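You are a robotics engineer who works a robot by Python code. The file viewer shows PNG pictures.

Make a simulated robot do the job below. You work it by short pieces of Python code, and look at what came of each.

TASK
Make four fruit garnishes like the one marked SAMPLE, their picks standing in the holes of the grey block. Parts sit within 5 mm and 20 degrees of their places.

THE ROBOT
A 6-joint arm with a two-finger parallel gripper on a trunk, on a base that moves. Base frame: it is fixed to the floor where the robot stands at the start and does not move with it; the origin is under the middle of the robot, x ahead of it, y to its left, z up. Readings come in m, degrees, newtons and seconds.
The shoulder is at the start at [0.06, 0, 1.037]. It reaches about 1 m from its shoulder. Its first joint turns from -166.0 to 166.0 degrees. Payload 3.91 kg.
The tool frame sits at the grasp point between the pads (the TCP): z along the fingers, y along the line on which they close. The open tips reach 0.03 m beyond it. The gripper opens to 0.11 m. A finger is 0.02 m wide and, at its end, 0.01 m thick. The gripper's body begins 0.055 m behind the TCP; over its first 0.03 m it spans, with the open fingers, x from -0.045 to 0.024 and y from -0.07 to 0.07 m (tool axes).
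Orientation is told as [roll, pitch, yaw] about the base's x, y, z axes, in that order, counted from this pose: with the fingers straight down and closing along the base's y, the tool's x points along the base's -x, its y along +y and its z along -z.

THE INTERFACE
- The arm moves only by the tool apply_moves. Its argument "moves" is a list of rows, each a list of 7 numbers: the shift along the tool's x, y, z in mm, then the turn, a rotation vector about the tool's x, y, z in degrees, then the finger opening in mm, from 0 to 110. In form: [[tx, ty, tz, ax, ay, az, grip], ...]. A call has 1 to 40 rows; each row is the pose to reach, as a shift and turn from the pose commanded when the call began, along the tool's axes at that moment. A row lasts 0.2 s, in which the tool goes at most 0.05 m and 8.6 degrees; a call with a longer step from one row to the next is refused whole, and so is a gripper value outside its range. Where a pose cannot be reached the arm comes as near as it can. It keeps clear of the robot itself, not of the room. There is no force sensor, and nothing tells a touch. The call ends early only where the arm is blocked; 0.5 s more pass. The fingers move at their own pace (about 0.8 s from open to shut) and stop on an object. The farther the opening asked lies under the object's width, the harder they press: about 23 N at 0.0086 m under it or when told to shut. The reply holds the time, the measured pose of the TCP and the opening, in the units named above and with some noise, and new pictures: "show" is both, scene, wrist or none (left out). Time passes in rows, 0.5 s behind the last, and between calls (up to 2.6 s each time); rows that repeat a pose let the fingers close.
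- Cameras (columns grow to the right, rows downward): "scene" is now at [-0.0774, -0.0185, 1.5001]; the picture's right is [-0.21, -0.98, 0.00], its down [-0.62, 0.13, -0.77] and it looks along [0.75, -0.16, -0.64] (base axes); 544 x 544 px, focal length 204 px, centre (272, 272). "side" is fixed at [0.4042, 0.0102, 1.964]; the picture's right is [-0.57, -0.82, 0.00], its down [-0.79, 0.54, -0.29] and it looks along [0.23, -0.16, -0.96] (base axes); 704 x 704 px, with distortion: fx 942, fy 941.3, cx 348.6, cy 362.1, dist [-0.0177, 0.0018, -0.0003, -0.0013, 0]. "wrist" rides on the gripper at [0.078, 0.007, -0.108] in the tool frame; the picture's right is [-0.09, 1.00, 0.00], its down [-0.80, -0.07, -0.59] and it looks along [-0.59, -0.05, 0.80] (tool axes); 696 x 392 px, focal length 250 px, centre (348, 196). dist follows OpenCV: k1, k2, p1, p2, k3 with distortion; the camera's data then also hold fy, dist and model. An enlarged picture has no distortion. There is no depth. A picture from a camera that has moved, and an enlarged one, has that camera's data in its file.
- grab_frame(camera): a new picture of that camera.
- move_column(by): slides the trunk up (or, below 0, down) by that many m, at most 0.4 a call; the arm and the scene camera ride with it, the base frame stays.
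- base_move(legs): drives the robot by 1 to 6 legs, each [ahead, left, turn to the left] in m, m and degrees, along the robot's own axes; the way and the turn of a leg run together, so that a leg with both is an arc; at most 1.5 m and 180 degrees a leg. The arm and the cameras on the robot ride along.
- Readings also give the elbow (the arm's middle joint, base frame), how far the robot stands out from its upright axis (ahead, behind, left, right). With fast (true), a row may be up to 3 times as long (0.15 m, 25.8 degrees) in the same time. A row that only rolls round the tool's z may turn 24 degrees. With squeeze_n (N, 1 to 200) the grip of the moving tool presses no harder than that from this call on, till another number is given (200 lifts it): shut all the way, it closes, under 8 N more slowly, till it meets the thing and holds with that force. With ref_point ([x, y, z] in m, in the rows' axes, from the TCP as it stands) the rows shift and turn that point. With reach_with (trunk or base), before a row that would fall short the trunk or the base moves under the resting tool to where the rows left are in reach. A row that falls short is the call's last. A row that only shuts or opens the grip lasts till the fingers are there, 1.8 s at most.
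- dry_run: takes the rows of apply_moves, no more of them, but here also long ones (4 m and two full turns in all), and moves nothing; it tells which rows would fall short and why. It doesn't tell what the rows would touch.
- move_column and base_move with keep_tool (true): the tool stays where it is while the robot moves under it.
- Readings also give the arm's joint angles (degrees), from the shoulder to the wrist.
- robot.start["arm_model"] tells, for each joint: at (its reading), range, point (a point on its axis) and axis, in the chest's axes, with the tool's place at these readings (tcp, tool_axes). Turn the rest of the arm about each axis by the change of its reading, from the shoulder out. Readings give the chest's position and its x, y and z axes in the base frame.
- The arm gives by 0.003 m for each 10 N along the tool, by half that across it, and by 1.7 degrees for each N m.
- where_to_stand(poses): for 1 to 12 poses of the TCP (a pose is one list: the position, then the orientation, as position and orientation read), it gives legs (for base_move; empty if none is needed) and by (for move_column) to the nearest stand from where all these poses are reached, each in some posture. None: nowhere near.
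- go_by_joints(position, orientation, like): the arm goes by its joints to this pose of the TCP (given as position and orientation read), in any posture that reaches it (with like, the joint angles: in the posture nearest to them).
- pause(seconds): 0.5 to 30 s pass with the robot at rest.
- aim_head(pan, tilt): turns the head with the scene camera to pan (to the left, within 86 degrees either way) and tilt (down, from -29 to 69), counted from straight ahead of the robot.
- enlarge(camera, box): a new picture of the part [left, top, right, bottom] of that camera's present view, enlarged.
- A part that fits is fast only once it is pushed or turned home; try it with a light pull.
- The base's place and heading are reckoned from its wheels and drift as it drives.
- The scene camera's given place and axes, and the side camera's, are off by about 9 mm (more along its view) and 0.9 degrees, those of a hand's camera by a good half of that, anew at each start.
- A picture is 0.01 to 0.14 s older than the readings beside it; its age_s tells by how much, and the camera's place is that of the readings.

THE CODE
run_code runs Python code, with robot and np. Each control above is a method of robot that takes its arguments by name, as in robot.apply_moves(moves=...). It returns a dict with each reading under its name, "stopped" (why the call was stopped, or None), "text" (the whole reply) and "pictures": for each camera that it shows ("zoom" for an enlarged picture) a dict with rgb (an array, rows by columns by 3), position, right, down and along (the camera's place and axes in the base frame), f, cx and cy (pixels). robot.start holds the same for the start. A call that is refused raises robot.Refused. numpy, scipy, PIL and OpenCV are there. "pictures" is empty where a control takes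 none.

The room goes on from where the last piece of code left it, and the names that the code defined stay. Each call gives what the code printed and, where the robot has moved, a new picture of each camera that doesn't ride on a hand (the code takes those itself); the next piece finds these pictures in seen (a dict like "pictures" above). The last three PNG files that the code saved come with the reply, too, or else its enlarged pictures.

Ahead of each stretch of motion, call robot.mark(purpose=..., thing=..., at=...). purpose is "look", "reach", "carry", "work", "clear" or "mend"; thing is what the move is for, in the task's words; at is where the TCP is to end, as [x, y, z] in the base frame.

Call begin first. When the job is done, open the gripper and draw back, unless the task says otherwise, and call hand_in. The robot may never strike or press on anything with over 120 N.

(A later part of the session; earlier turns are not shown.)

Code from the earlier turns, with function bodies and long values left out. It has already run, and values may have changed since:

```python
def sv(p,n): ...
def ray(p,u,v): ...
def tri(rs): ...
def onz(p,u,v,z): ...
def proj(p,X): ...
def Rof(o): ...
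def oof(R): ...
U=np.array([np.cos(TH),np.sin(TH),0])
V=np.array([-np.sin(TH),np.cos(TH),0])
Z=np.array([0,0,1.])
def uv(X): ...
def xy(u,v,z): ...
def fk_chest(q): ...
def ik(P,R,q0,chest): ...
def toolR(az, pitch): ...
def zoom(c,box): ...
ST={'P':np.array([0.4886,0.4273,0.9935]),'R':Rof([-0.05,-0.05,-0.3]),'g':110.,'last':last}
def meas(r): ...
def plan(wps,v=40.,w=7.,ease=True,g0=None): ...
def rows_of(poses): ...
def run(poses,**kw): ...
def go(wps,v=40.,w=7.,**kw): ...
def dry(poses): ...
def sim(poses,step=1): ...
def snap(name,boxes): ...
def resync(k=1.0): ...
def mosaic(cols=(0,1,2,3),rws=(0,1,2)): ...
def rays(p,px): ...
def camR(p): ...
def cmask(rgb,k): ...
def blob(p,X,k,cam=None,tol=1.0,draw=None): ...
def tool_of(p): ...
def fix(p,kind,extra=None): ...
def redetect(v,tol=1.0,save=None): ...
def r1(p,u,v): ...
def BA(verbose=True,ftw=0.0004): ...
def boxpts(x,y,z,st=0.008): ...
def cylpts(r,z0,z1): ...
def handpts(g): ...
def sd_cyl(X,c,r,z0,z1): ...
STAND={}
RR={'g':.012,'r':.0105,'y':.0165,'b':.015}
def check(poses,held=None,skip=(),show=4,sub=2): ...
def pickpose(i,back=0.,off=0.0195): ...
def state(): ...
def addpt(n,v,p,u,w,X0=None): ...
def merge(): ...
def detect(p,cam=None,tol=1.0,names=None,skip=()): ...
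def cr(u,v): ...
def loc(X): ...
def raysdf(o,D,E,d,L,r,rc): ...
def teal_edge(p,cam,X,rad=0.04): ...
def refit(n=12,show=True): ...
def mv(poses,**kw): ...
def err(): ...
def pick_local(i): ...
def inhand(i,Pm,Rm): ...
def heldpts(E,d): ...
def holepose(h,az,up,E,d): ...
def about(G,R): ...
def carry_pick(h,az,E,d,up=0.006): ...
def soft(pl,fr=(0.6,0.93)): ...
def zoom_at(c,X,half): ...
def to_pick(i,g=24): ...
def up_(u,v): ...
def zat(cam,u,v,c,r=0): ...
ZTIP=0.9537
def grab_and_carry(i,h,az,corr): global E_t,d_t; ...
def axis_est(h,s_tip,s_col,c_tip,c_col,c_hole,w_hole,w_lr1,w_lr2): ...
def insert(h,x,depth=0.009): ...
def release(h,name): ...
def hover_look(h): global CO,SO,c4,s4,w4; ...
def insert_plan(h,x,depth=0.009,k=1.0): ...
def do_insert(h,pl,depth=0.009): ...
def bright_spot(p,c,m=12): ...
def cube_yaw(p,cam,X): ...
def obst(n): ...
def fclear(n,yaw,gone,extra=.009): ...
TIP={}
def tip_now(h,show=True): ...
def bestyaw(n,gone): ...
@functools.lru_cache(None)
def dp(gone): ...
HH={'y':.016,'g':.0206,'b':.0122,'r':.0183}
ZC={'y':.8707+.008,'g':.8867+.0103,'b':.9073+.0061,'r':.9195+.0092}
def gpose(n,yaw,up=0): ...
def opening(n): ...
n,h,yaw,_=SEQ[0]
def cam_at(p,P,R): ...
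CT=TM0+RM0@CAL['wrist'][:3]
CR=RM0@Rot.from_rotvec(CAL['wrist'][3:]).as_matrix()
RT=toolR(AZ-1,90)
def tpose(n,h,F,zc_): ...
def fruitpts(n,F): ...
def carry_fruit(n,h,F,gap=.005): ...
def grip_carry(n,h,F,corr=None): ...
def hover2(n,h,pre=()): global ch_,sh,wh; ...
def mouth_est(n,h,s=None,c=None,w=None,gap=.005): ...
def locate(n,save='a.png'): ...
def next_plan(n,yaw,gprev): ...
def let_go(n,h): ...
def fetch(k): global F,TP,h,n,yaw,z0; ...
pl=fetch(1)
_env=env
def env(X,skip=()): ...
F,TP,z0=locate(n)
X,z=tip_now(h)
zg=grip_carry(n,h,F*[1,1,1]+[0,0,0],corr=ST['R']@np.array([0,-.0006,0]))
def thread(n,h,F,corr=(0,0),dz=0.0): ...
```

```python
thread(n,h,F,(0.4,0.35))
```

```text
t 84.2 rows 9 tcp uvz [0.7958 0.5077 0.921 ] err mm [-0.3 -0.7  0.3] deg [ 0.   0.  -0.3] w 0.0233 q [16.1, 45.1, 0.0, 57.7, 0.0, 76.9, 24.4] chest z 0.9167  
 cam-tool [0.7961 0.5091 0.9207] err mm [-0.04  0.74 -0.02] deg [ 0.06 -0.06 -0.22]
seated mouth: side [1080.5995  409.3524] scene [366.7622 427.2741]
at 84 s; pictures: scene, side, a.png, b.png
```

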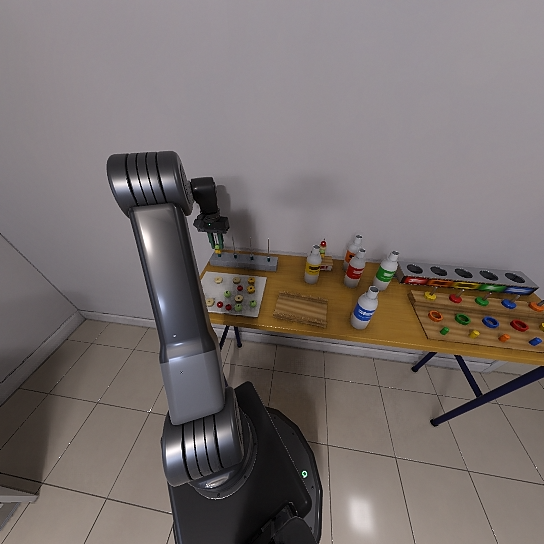

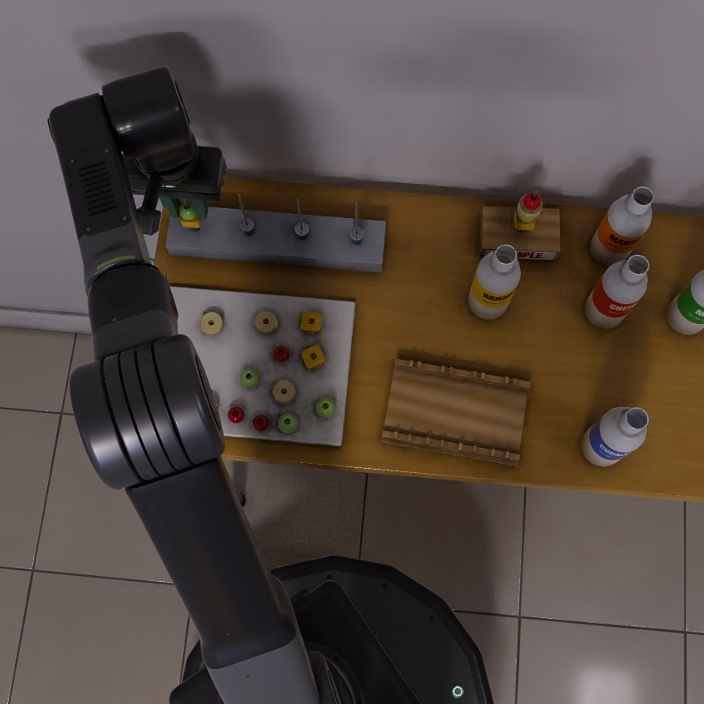

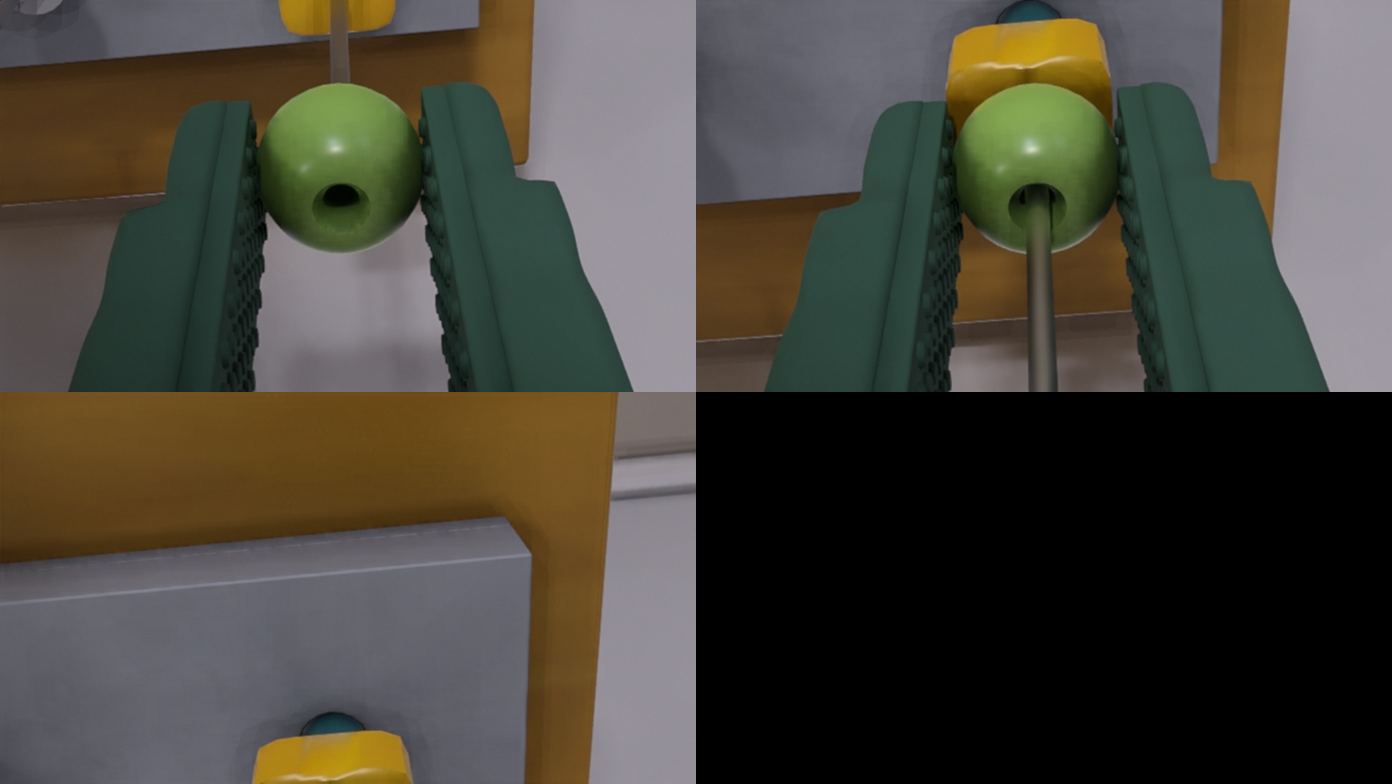

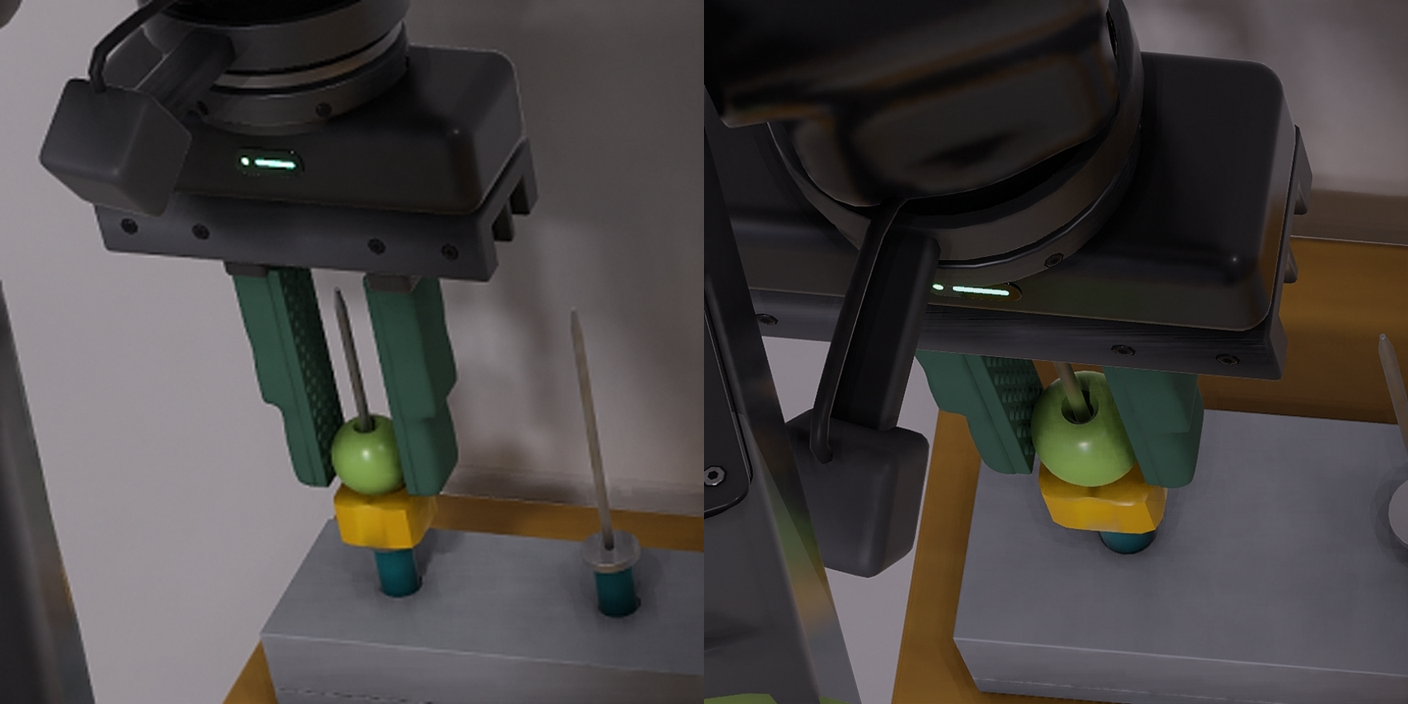

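```python
def step_fetch(k):
    global F,TP,z0
    let_go(n,h); pl=fetch(k); r=mv(pl); F,TP,z0=locate(n)
    X,z=tip_now(h); sv(z,'c.png'); return X
X=step_fetch(2)
```

```text
t 85.0 rows 1 tcp uvz [0.7966 0.5089 0.9193] err mm [ 0.4  0.6 -1.4] deg [ 0.   0.1 -0.3] w 0.0334 q [16.2, 45.2, 0.0, 57.7, 0.0, 76.9, 24.4] chest z 0.9167  
 cam-tool [0.7974 0.5076 0.9203] err mm [ 1.25 -0.74 -0.37] deg [ 0.01  0.05 -0.25]
('b4', 'h1', 45.0, 9.2) 12
clear: [(('fing', 'pickh1'), 4.0, 0), (('fing', 'table'), 5.6, 11), (('fing', 'y4'), 8.8, 9), (('fing', 'r3'), 11.9, 9), (('fing', 'g2'), 18.3, 11), (('body', 'pickh1'), 23.1, 0)]
q end [  8.  23.   0. 106.  -0.  50. -13.] max step [1.1 4.1 0.  7.1 0.  3.3 6.3] min|j6| 50.0
t 88.1 rows 12 tcp uvz [0.5611 0.4685 0.8579] err mm [ 0.3  0.2 -0.7] deg [-0.35  0.07 -0.2 ] w 0.0393 q [7.5, 23.6, 0.0, 105.8, -0.3, 50.7, -12.8] chest z 0.9163  
 cam-tool [0.5605 0.4687 0.8607] err mm [-0.26  0.48  2.07] deg [-0.41  0.07 -0.15]
seen ['y3', 'g2', 'b3', 'r2', 'r3', 'r4'] pose err tool [ 0.19  0.29 -0.13  0.14  0.1   0.15] | fruit in tool mm [-0.23 -0.22 26.33]
h1 tip rel hole [-0.05  0.38] px [347.8 350.9]
at 88 s; pictures: scene, side, a.png, c.png
```

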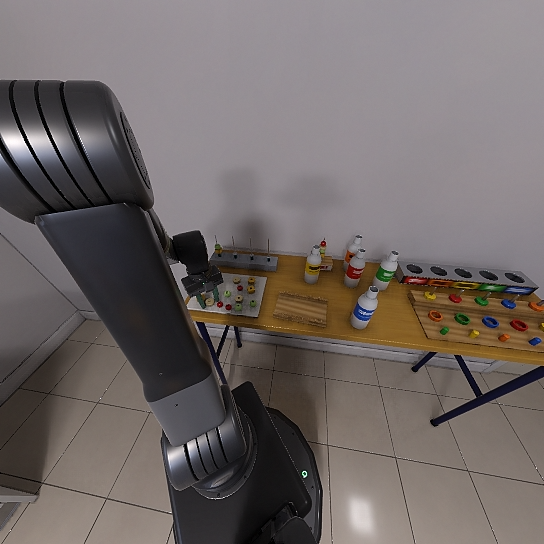

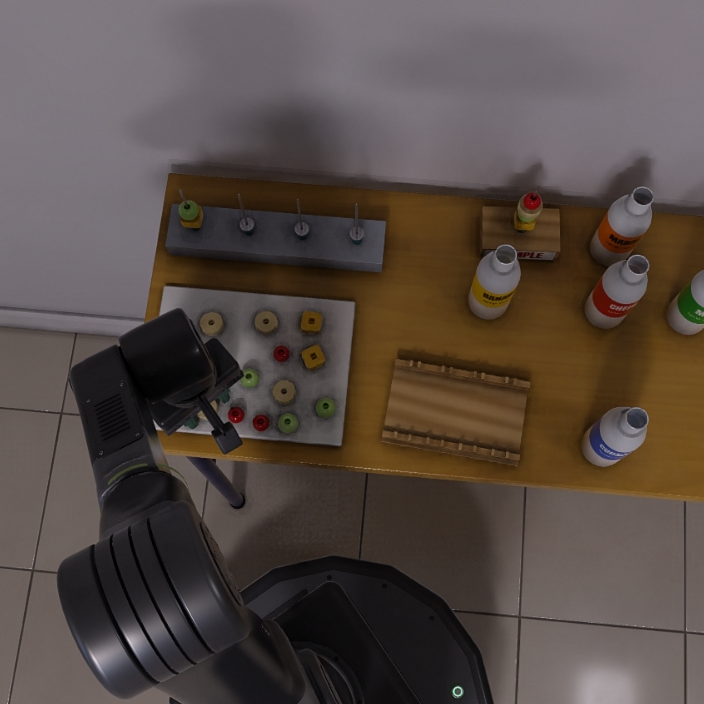

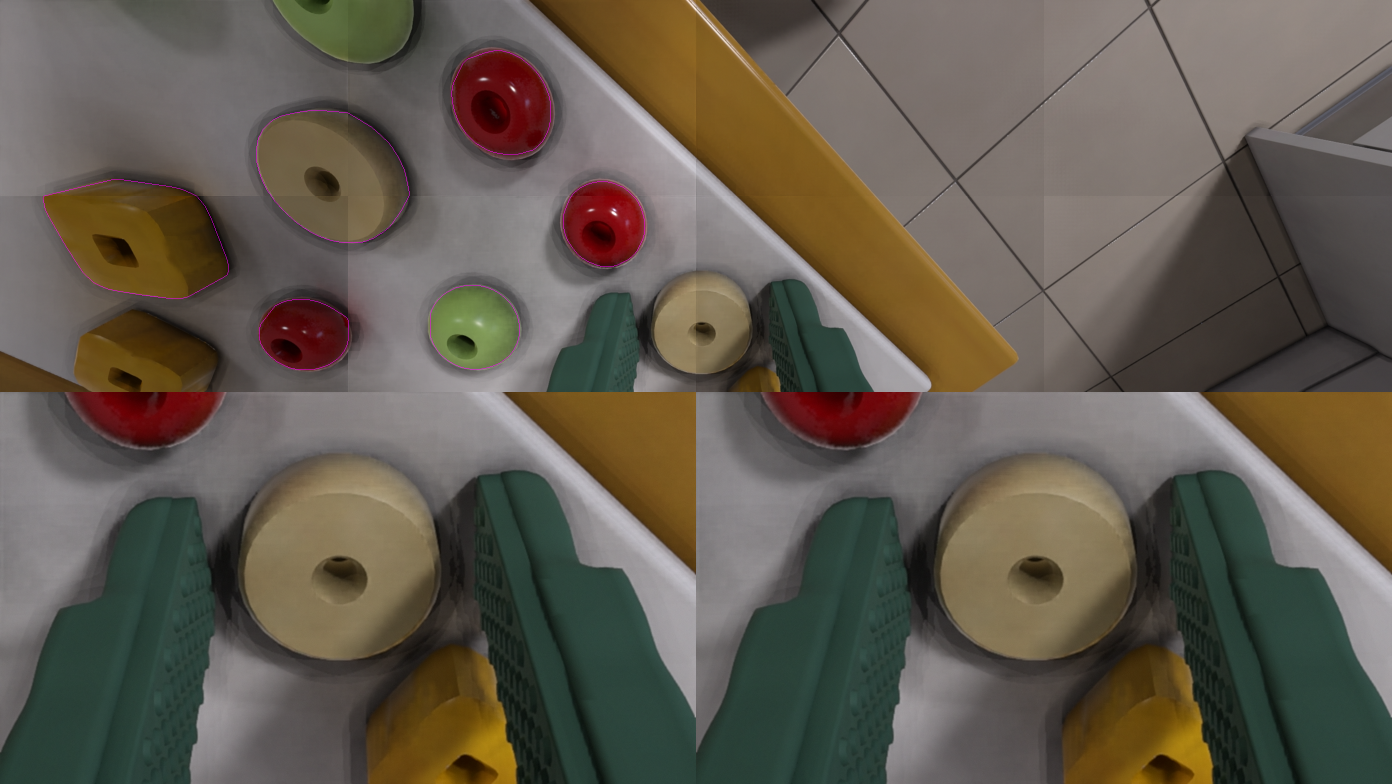

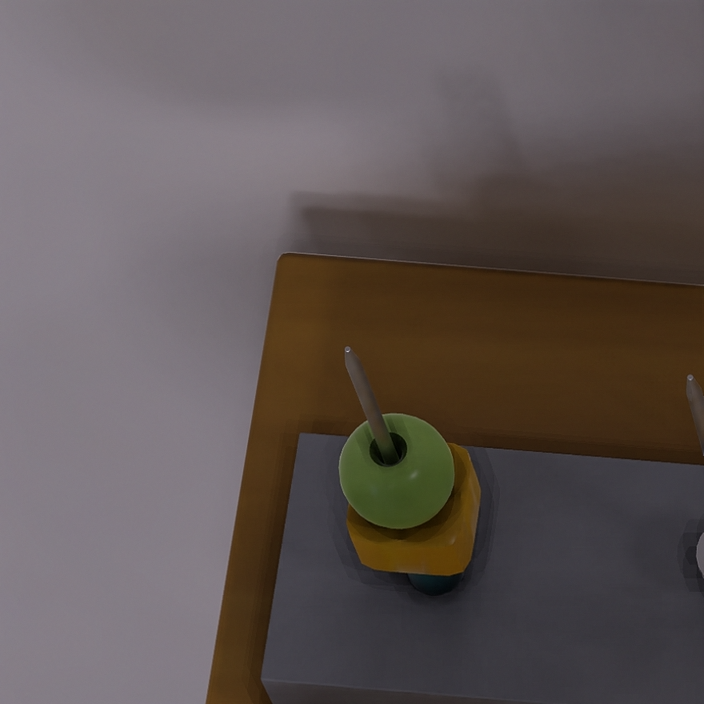

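```python
BIAS=xy(0,0.0003,0)
def tpose(n,h,F,zc_):
    F=np.array([F[0],0,F[2]]); return np.r_[TIP[h][:2],zc_]+BIAS-RT@F,RT
TIP[h]=X
zg=grip_carry(n,h,F); hover2(n,h,(z0,zg))
def ideal(n,h,gap=.005):
    X0=np.r_[TIP[h][:2],ZTIP+gap+HH[n[0]]]; print('ideal mouth: side',(proj(fix(sh,'side'),X0)+[704,0]).round(1),'wrist',(proj(cam_at(wh,ST['P'],ST['R']),X0)+[0,392]).round(1),'scene',(proj(fix(ch_,'scene'),X0)*704/544).round(1))
ideal(n,h)
```

```text
t 89.3 rows 1 tcp uvz [0.5611 0.4686 0.8593] err mm [0.3 0.4 0.7] deg [-0.42  0.14 -0.3 ] w 0.0284 q [7.5, 23.7, 0.0, 105.7, -0.3, 50.9, -12.8] chest z 0.9163  
 cam-tool [0.5607 0.47   0.8584] err mm [-0.07  1.77 -0.23] deg [-0.42  0.16 -0.15]
clear: [(('held', 'pickh1'), 7.0, 8), (('fing', 'pickh1'), 7.4, 11), (('held', 'y4'), 7.8, 0), (('held', 'table'), 9.5, 0), (('fing', 'y4'), 9.9, 0)]
q end [16. 42.  0. 51. -0. 86. 24.] max step [1.7 4.5 0.  9.5 0.3 5.4 6.2] min|j6| 51.0
t 91.9 rows 12 tcp uvz [0.7941 0.5091 0.9913] err mm [-0.5  0.7  0.2] deg [-0.2 -0.2  0.1] w 0.0284 q [16.0, 42.1, 0.0, 51.4, -0.3, 86.2, 24.1] chest z 0.916  
 cam-tool [0.7962 0.5088 0.9925] err mm [1.57 0.39 1.35] deg [-0.18 -0.11  0.24]
ideal mouth: side [1024.2  270.2] wrist [339.6 582.1] scene [325.1 239.7]
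at 92 s; pictures: scene, side, a.png, b.png
```

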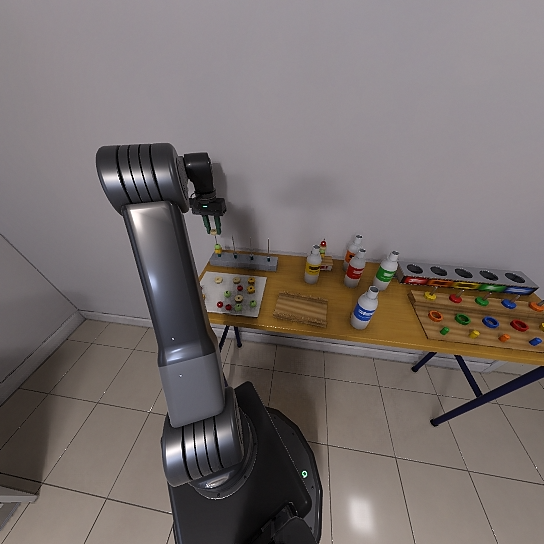

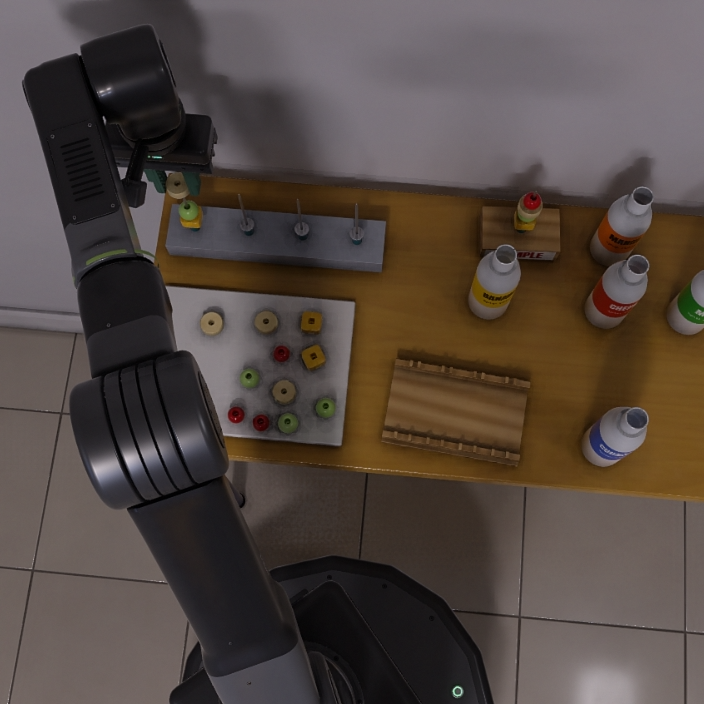

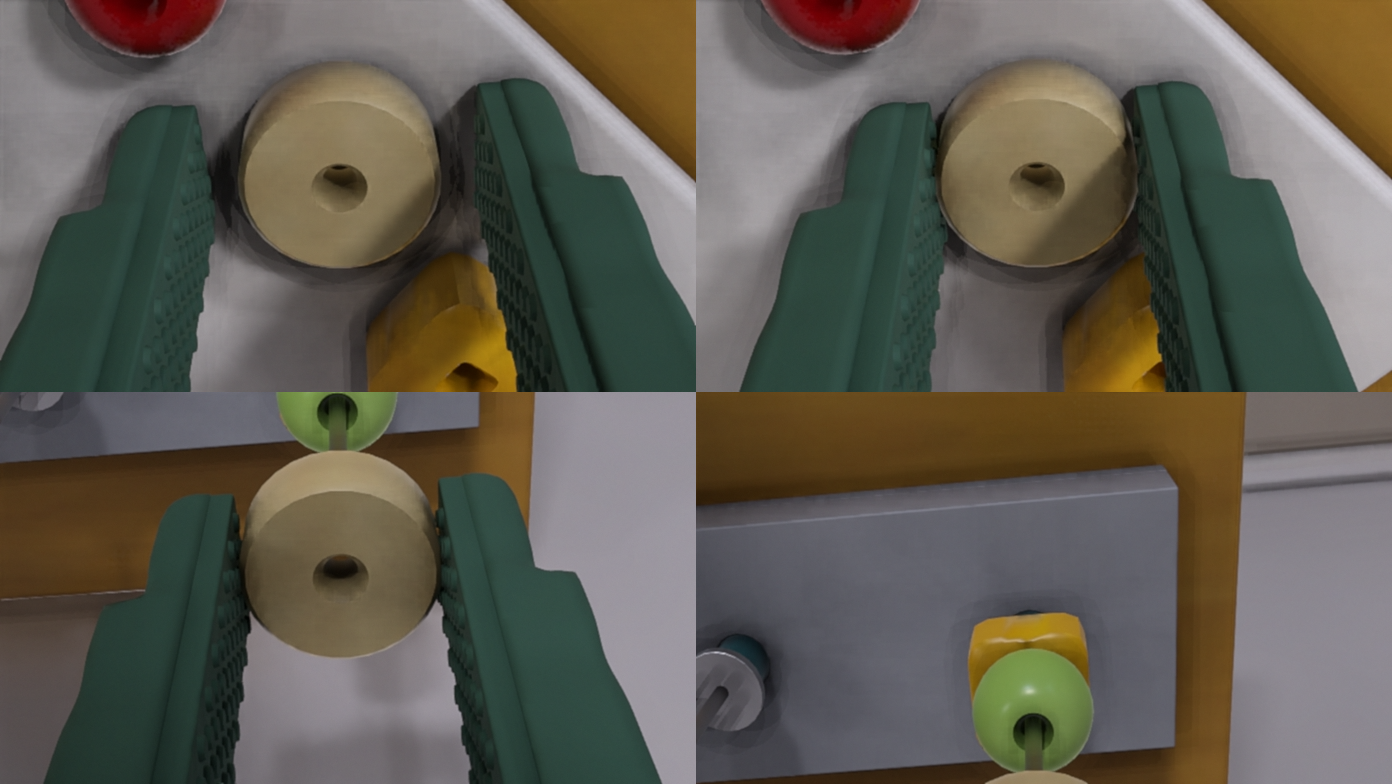

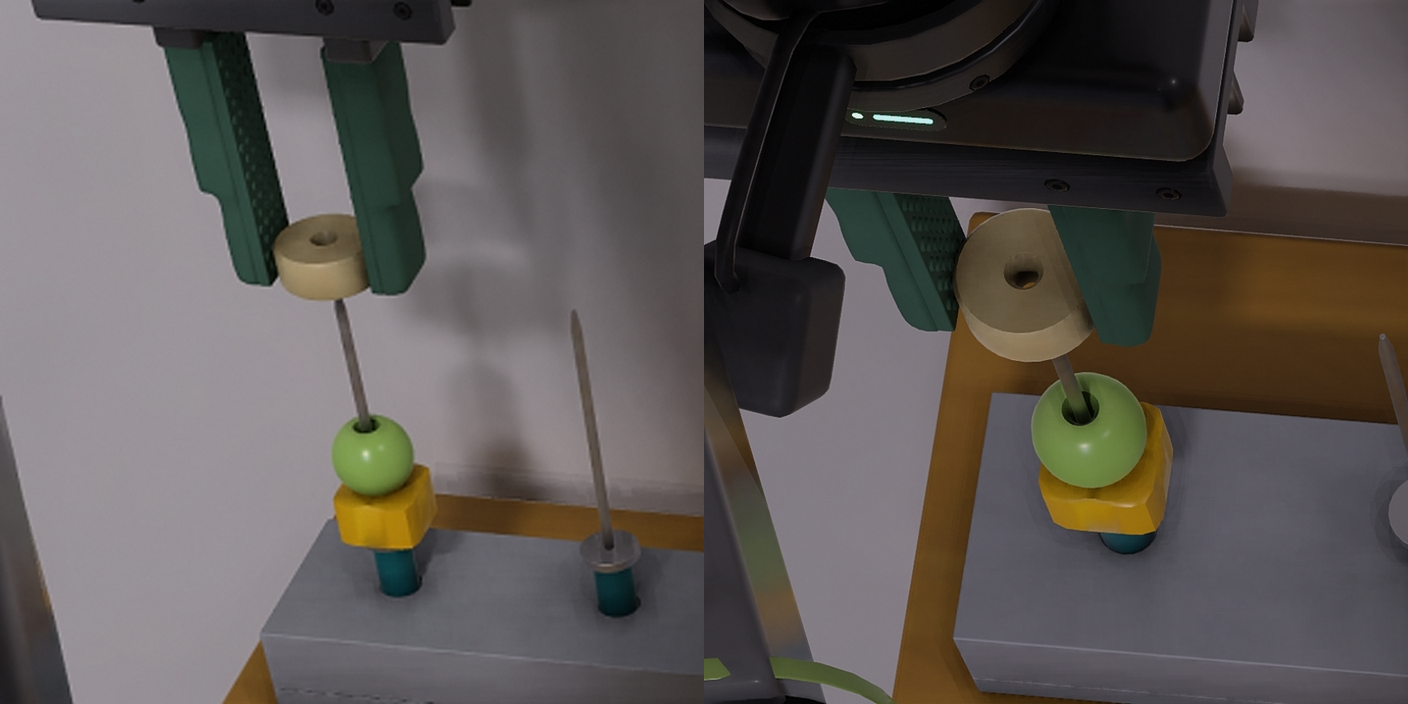

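```python
thread(n,h,F,(0.6,-0.1))
```

```text
t 93.8 rows 8 tcp uvz [0.796  0.5084 0.939 ] err mm [ 0.8  0.1 -0.7] deg [-0.1 -0.1 -0.3] w 0.0284 q [16.1, 44.1, 0.0, 56.4, -0.3, 79.3, 24.6] chest z 0.916  
 cam-tool [0.7952 0.5067 0.9392] err mm [ 0.01 -1.61 -0.48] deg [-0.19 -0.01 -0.19]
seated mouth: side [1069.7585  384.9766] scene [358.6128 393.275 ]
at 94 s; pictures: scene, side, a.png, b.png
```

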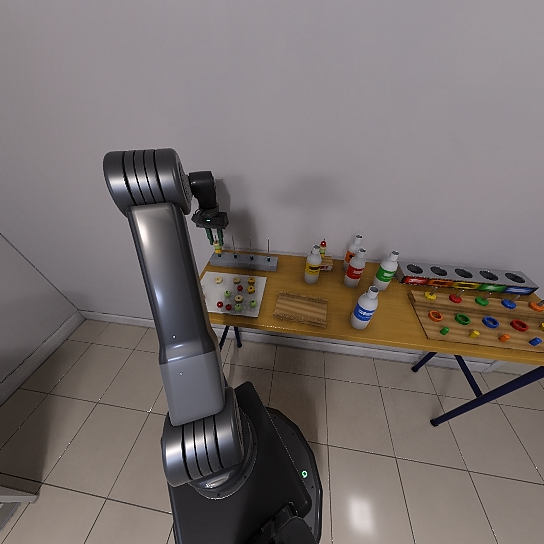

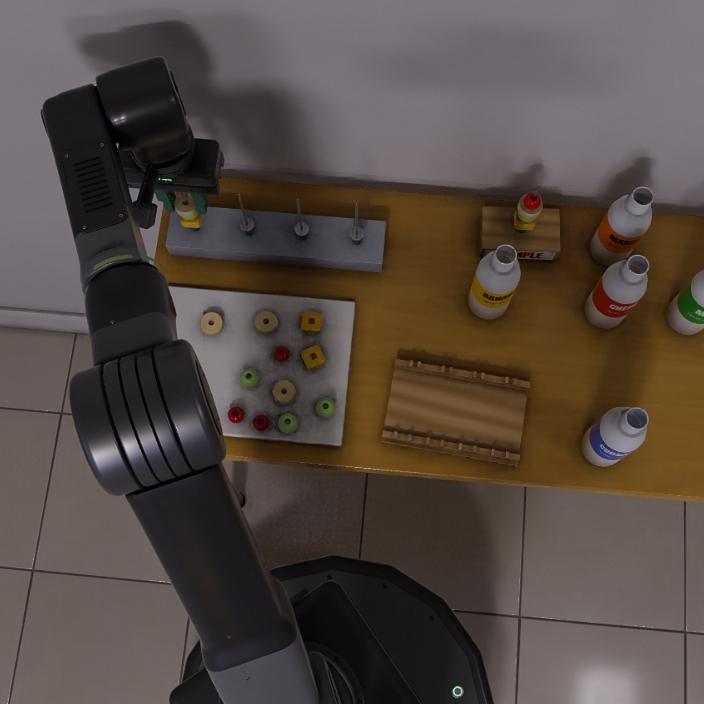

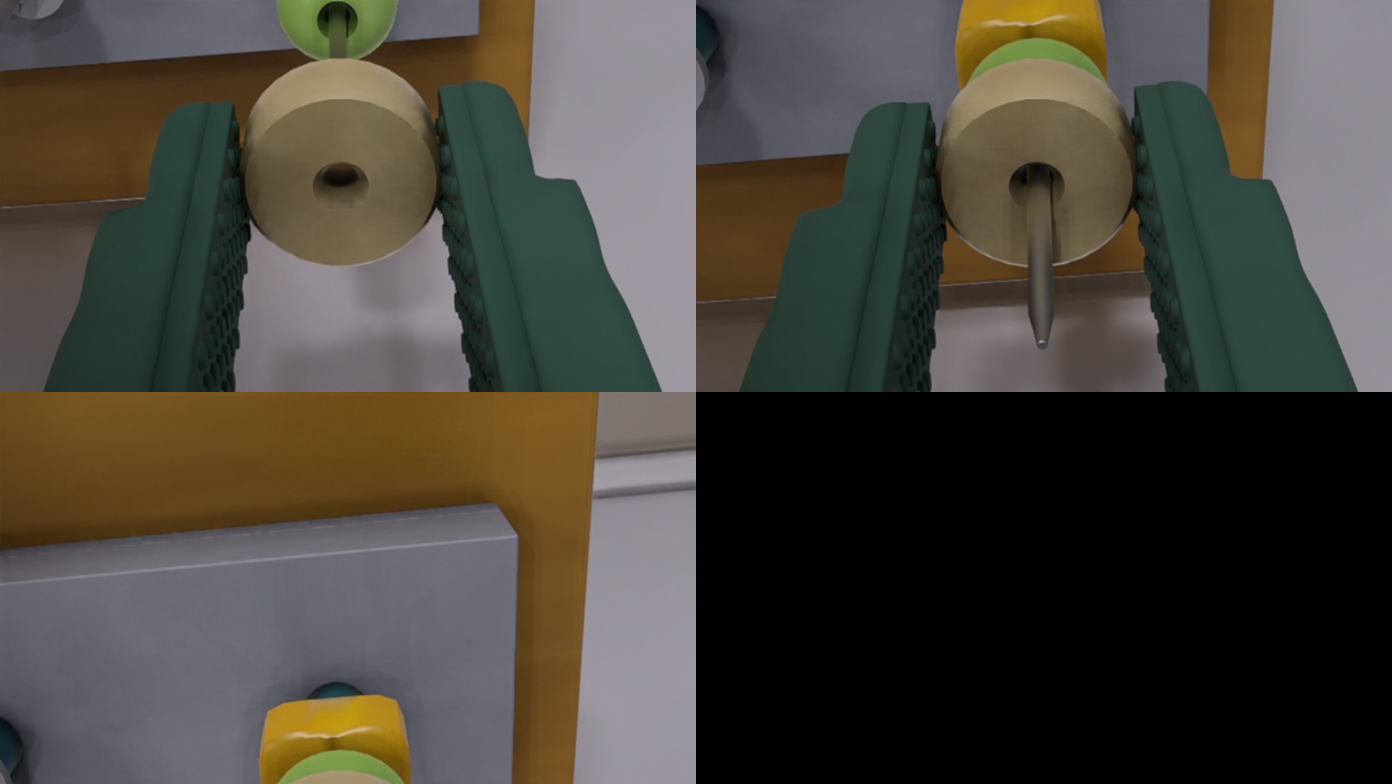

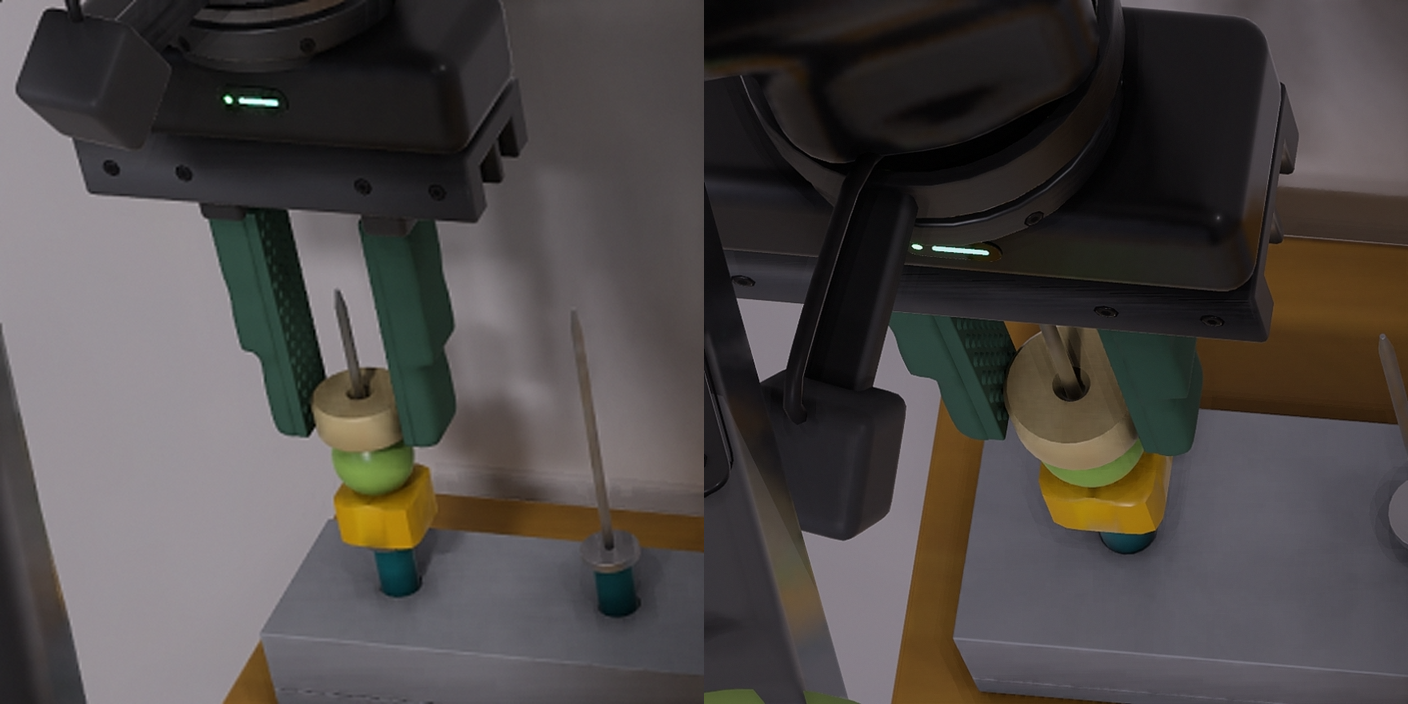

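```python
X=step_fetch(3)
```

```text
t 94.6 rows 1 tcp uvz [0.7962 0.5083 0.939 ] err mm [ 1.   0.  -0.7] deg [-0.1 -0.1 -0.3] w 0.0393 q [16.1, 44.2, 0.0, 56.3, -0.2, 79.4, 24.5] chest z 0.916  
 cam-tool [0.7954 0.5066 0.9392] err mm [ 0.2  -1.72 -0.49] deg [-0.19  0.07 -0.19]
('r1', 'h1', 0.0, 17.8) 10
clear: [(('fing', 'pickh1'), 4.0, 0), (('fing', 'table'), 7.8, 9), (('fing', 'y4'), 14.5, 7), (('fing', 'pickh2'), 34.0, 0), (('fing', 'b1'), 39.1, 7), (('body', 'pickh1'), 42.4, 0)]
q end [ 5. 31.  0. 94. -0. 55. 35.] max step [2.9 3.9 0.  8.3 0.2 4.5 2.6] min|j6| 55.0
t 97.1 rows 10 tcp uvz [0.6145 0.5274 0.8599] err mm [ 0.4  0.2 -0.9] deg [ 0.   0.1 -0.3] w 0.0301 q [4.8, 31.0, 0.0, 93.6, 0.1, 55.4, 34.8] chest z 0.916  
 cam-tool [0.6136 0.528  0.8605] err mm [-0.55  0.81 -0.26] deg [ 0.03  0.28 -0.19]
seen ['y4', 'g2', 'b3', 'r3', 'r4', 'r1'] pose err tool [ 0.43  1.51  0.38  0.01 -0.02  0.11] | fruit in tool mm [-0.43 -1.5  24.62]
 direct [-0.36 -1.44 24.62] size 20.1
h1 tip rel hole [-0.03  0.36] px [348.  350.8]
at 97 s; pictures: scene, side, a.png, c.png
```

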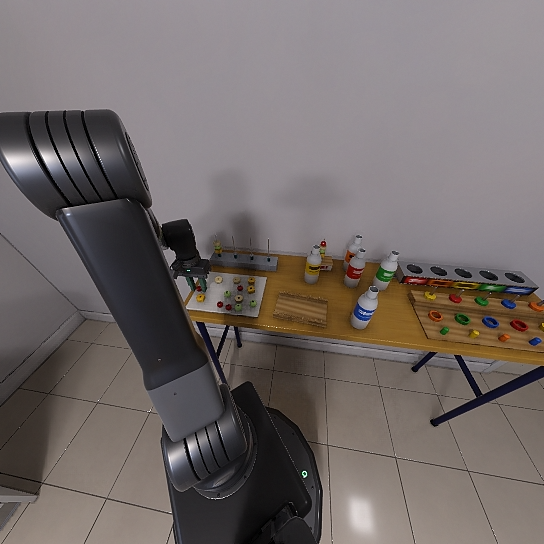

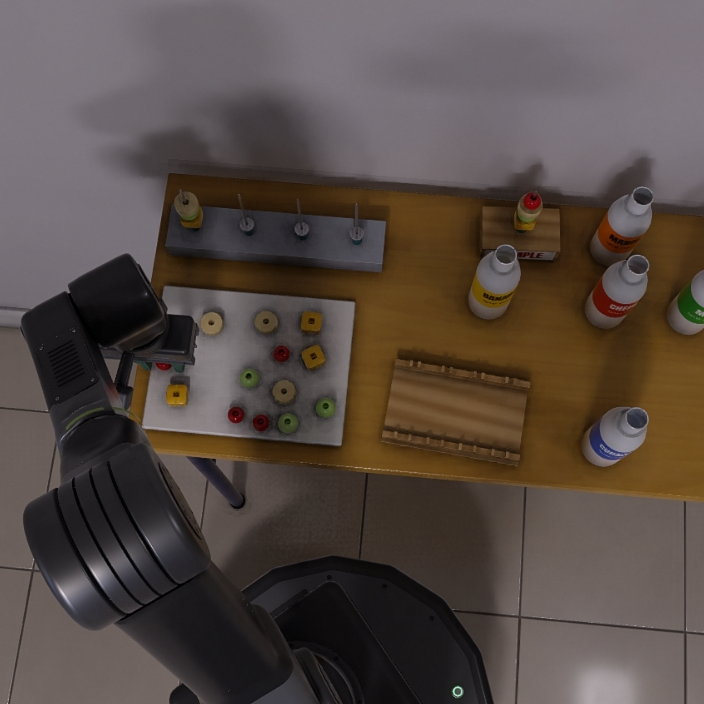

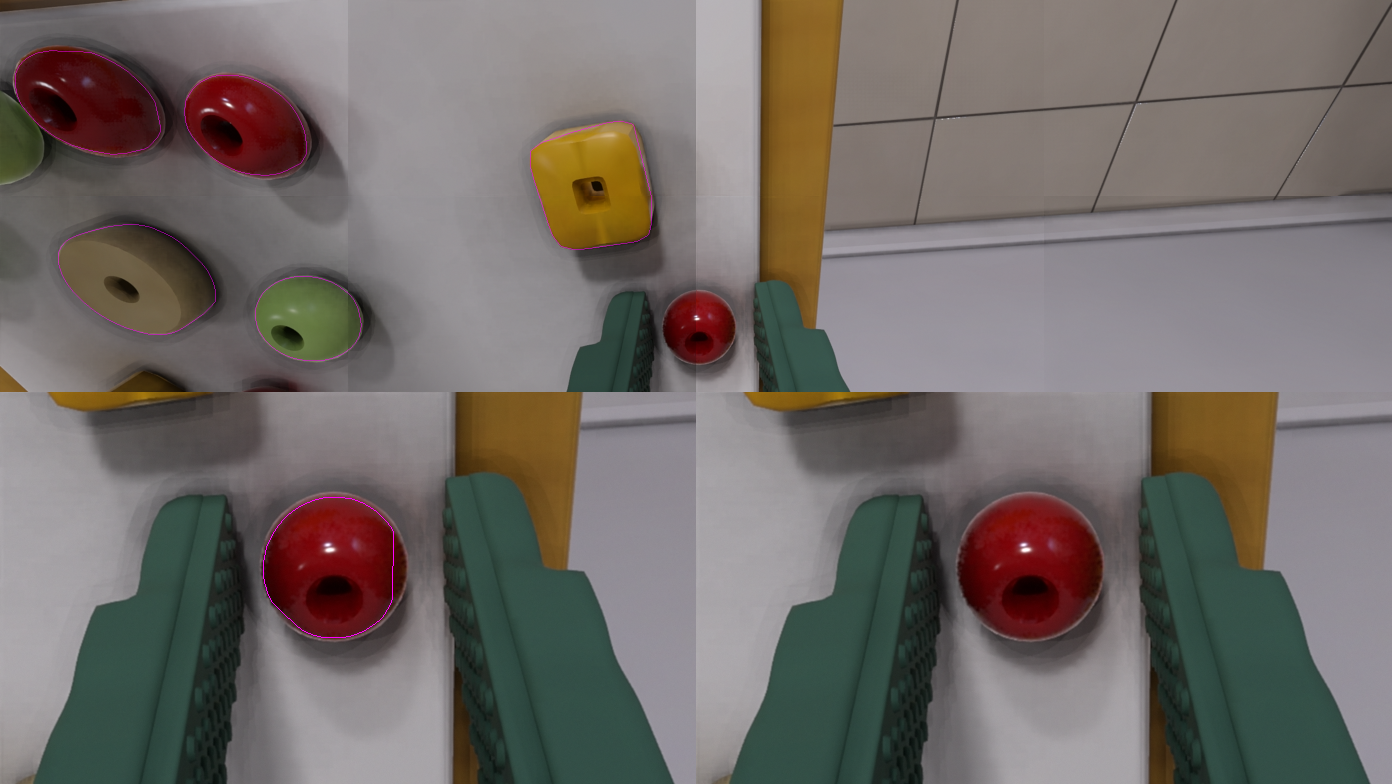

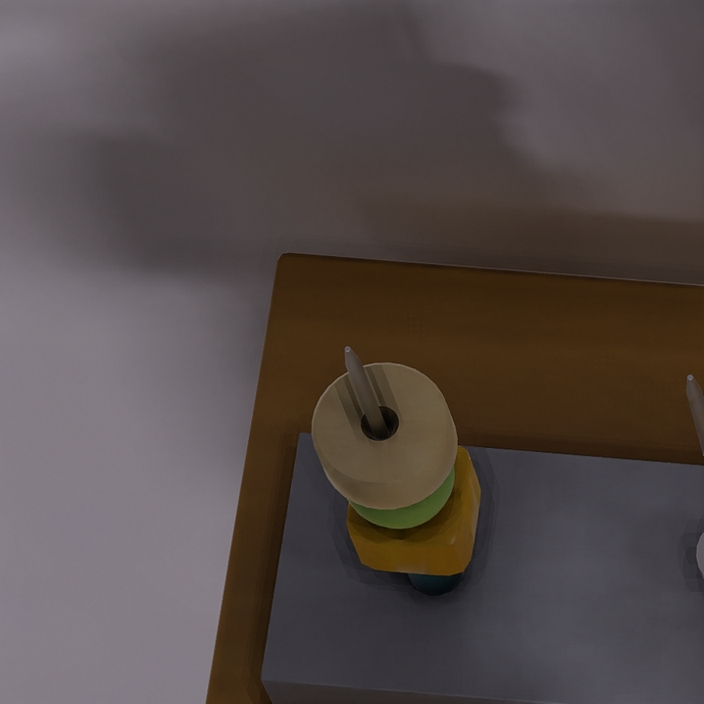

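```python
def byeye(n,u,v,z=None):
    z=F[2] if z is None else z; d=CR@r1(z0,u,v); X_=CT+d*(z-CT[2])/d[2]; print('by eye',(X_*1000).round(2)); return X_
F=byeye(n,334.5,174.5)
TIP[h]=X; BIAS=xy(0.0002,0.0004,0)
zg=grip_carry(n,h,F,corr=ST['R']@np.array([0,F[1]*.85,0])); hover2(n,h,(z0,zg)); ideal(n,h)
```

```text
by eye [-0.16 -0.98 24.62]
t 98.6 rows 2 tcp uvz [0.6142 0.526  0.8601] err mm [ 0.1 -0.4 -0.7] deg [-0.  -0.3 -0.4] w 0.0196 q [4.8, 30.8, 0.0, 93.9, -0.2, 55.0, 34.8] chest z 0.916  
 cam-tool [0.6149 0.5266 0.8595] err mm [ 0.79  0.24 -1.26] deg [-0.04 -0.08 -0.19]
clear: [(('held', 'pickh1'), 6.3, 8), (('fing', 'pickh1'), 8.8, 10), (('held', 'table'), 9.8, 0), (('fing', 'table'), 13.5, 0), (('fing', 'y4'), 16.3, 0)]
q end [16. 42.  0. 51. -0. 87. 24.] max step [2.6 3.5 0.  8.7 0.2 6.  2.4] min|j6| 55.0
t 101.0 rows 11 tcp uvz [0.7957 0.5079 0.992 ] err mm [ 0.8 -0.6 -0.5] deg [ 0.11  0.3  -0.1 ] w 0.0196 q [16.2, 42.3, 0.0, 50.9, 0.1, 86.8, 24.4] chest z 0.916  
 cam-tool [0.7953 0.5083 0.9911] err mm [ 0.36 -0.21 -1.36] deg [ 0.07  0.28 -0.24]
ideal mouth: side [1018.7  255.8] wrist [339.1 598.1] scene [320.6 220.5]
at 101 s; pictures: scene, side, a.png, b.png
```

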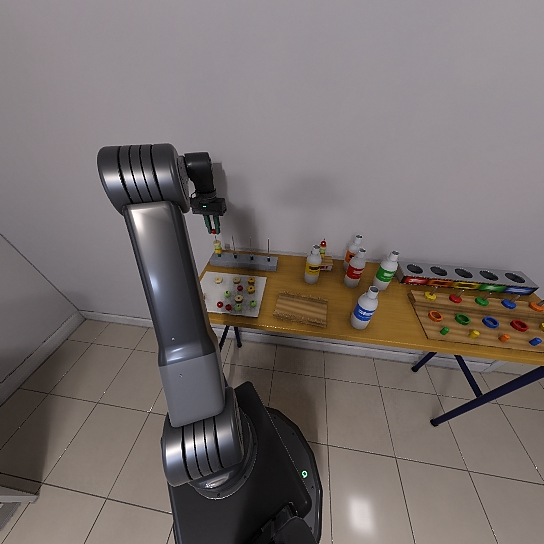

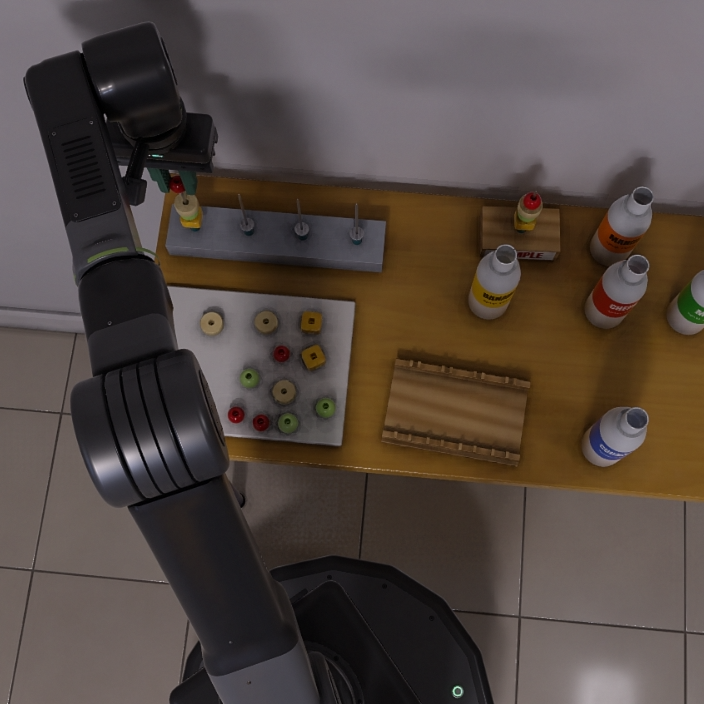

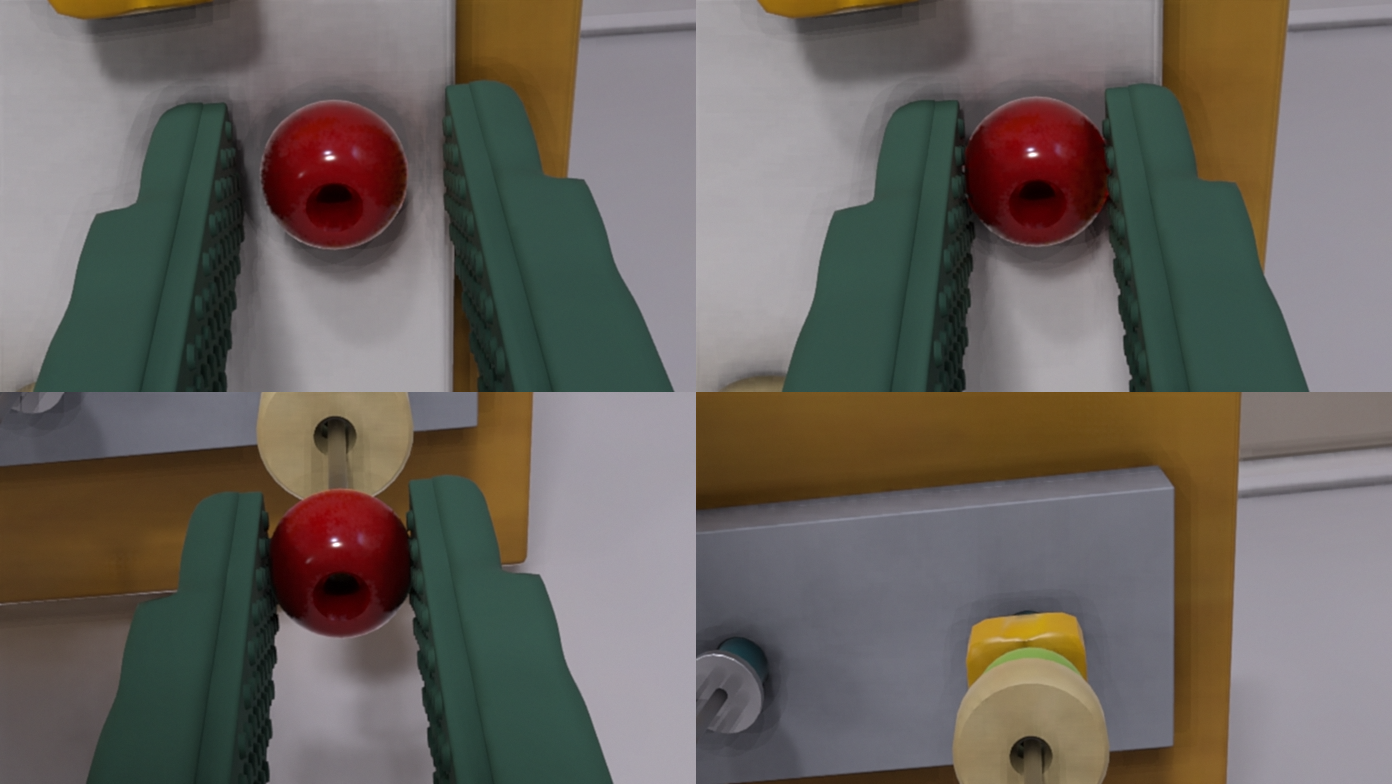

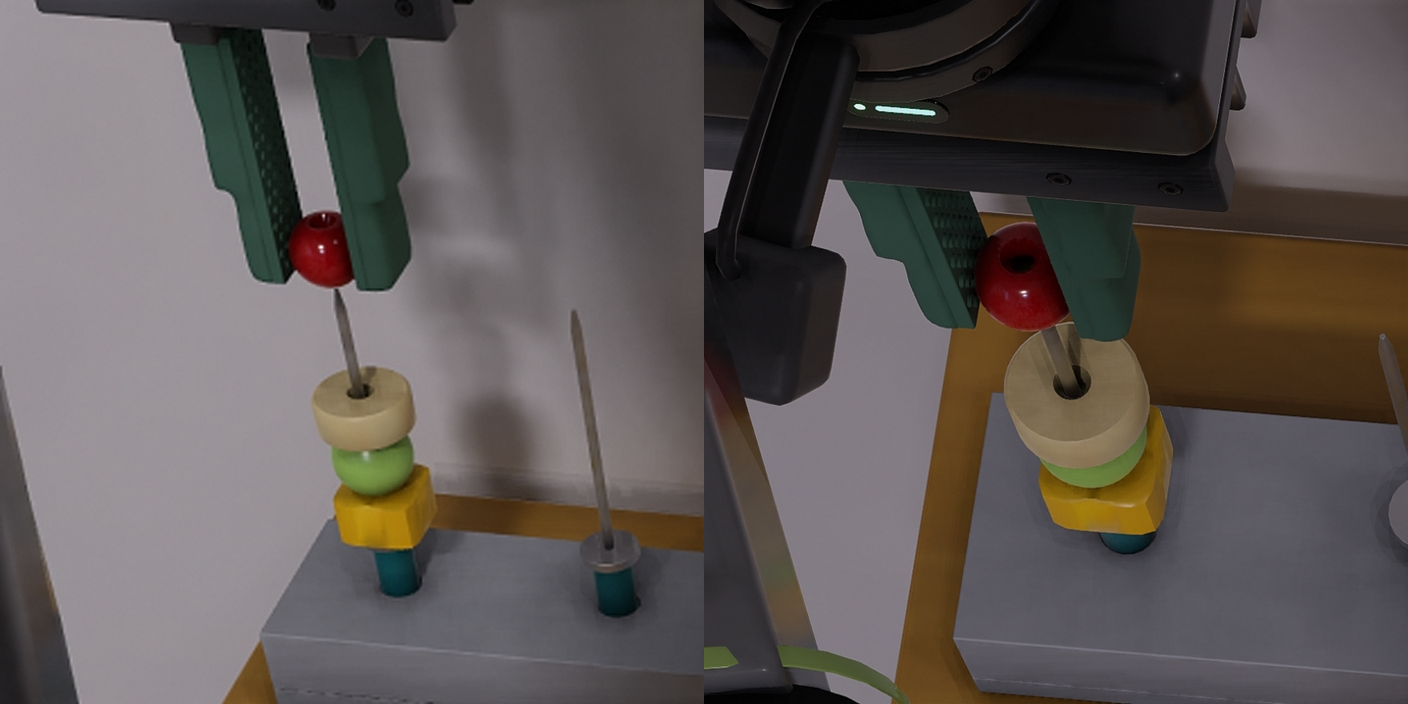

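```python
thread(n,h,F,(0.25,0))
```

```text
t 102.7 rows 7 tcp uvz [0.7956 0.5078 0.9527] err mm [ 0.4 -0.7 -0.6] deg [ 0.11  0.3  -0.1 ] w 0.0196 q [16.2, 43.7, 0.0, 54.9, 0.1, 81.4, 24.3] chest z 0.916  
 cam-tool [0.7944 0.5077 0.9535] err mm [-0.74 -0.72  0.17] deg [-0.01  0.3  -0.2 ]
seated mouth: side [1054.0806  345.0761] scene [346.8624 339.7824]
at 103 s; pictures: scene, side, a.png, b.png
```

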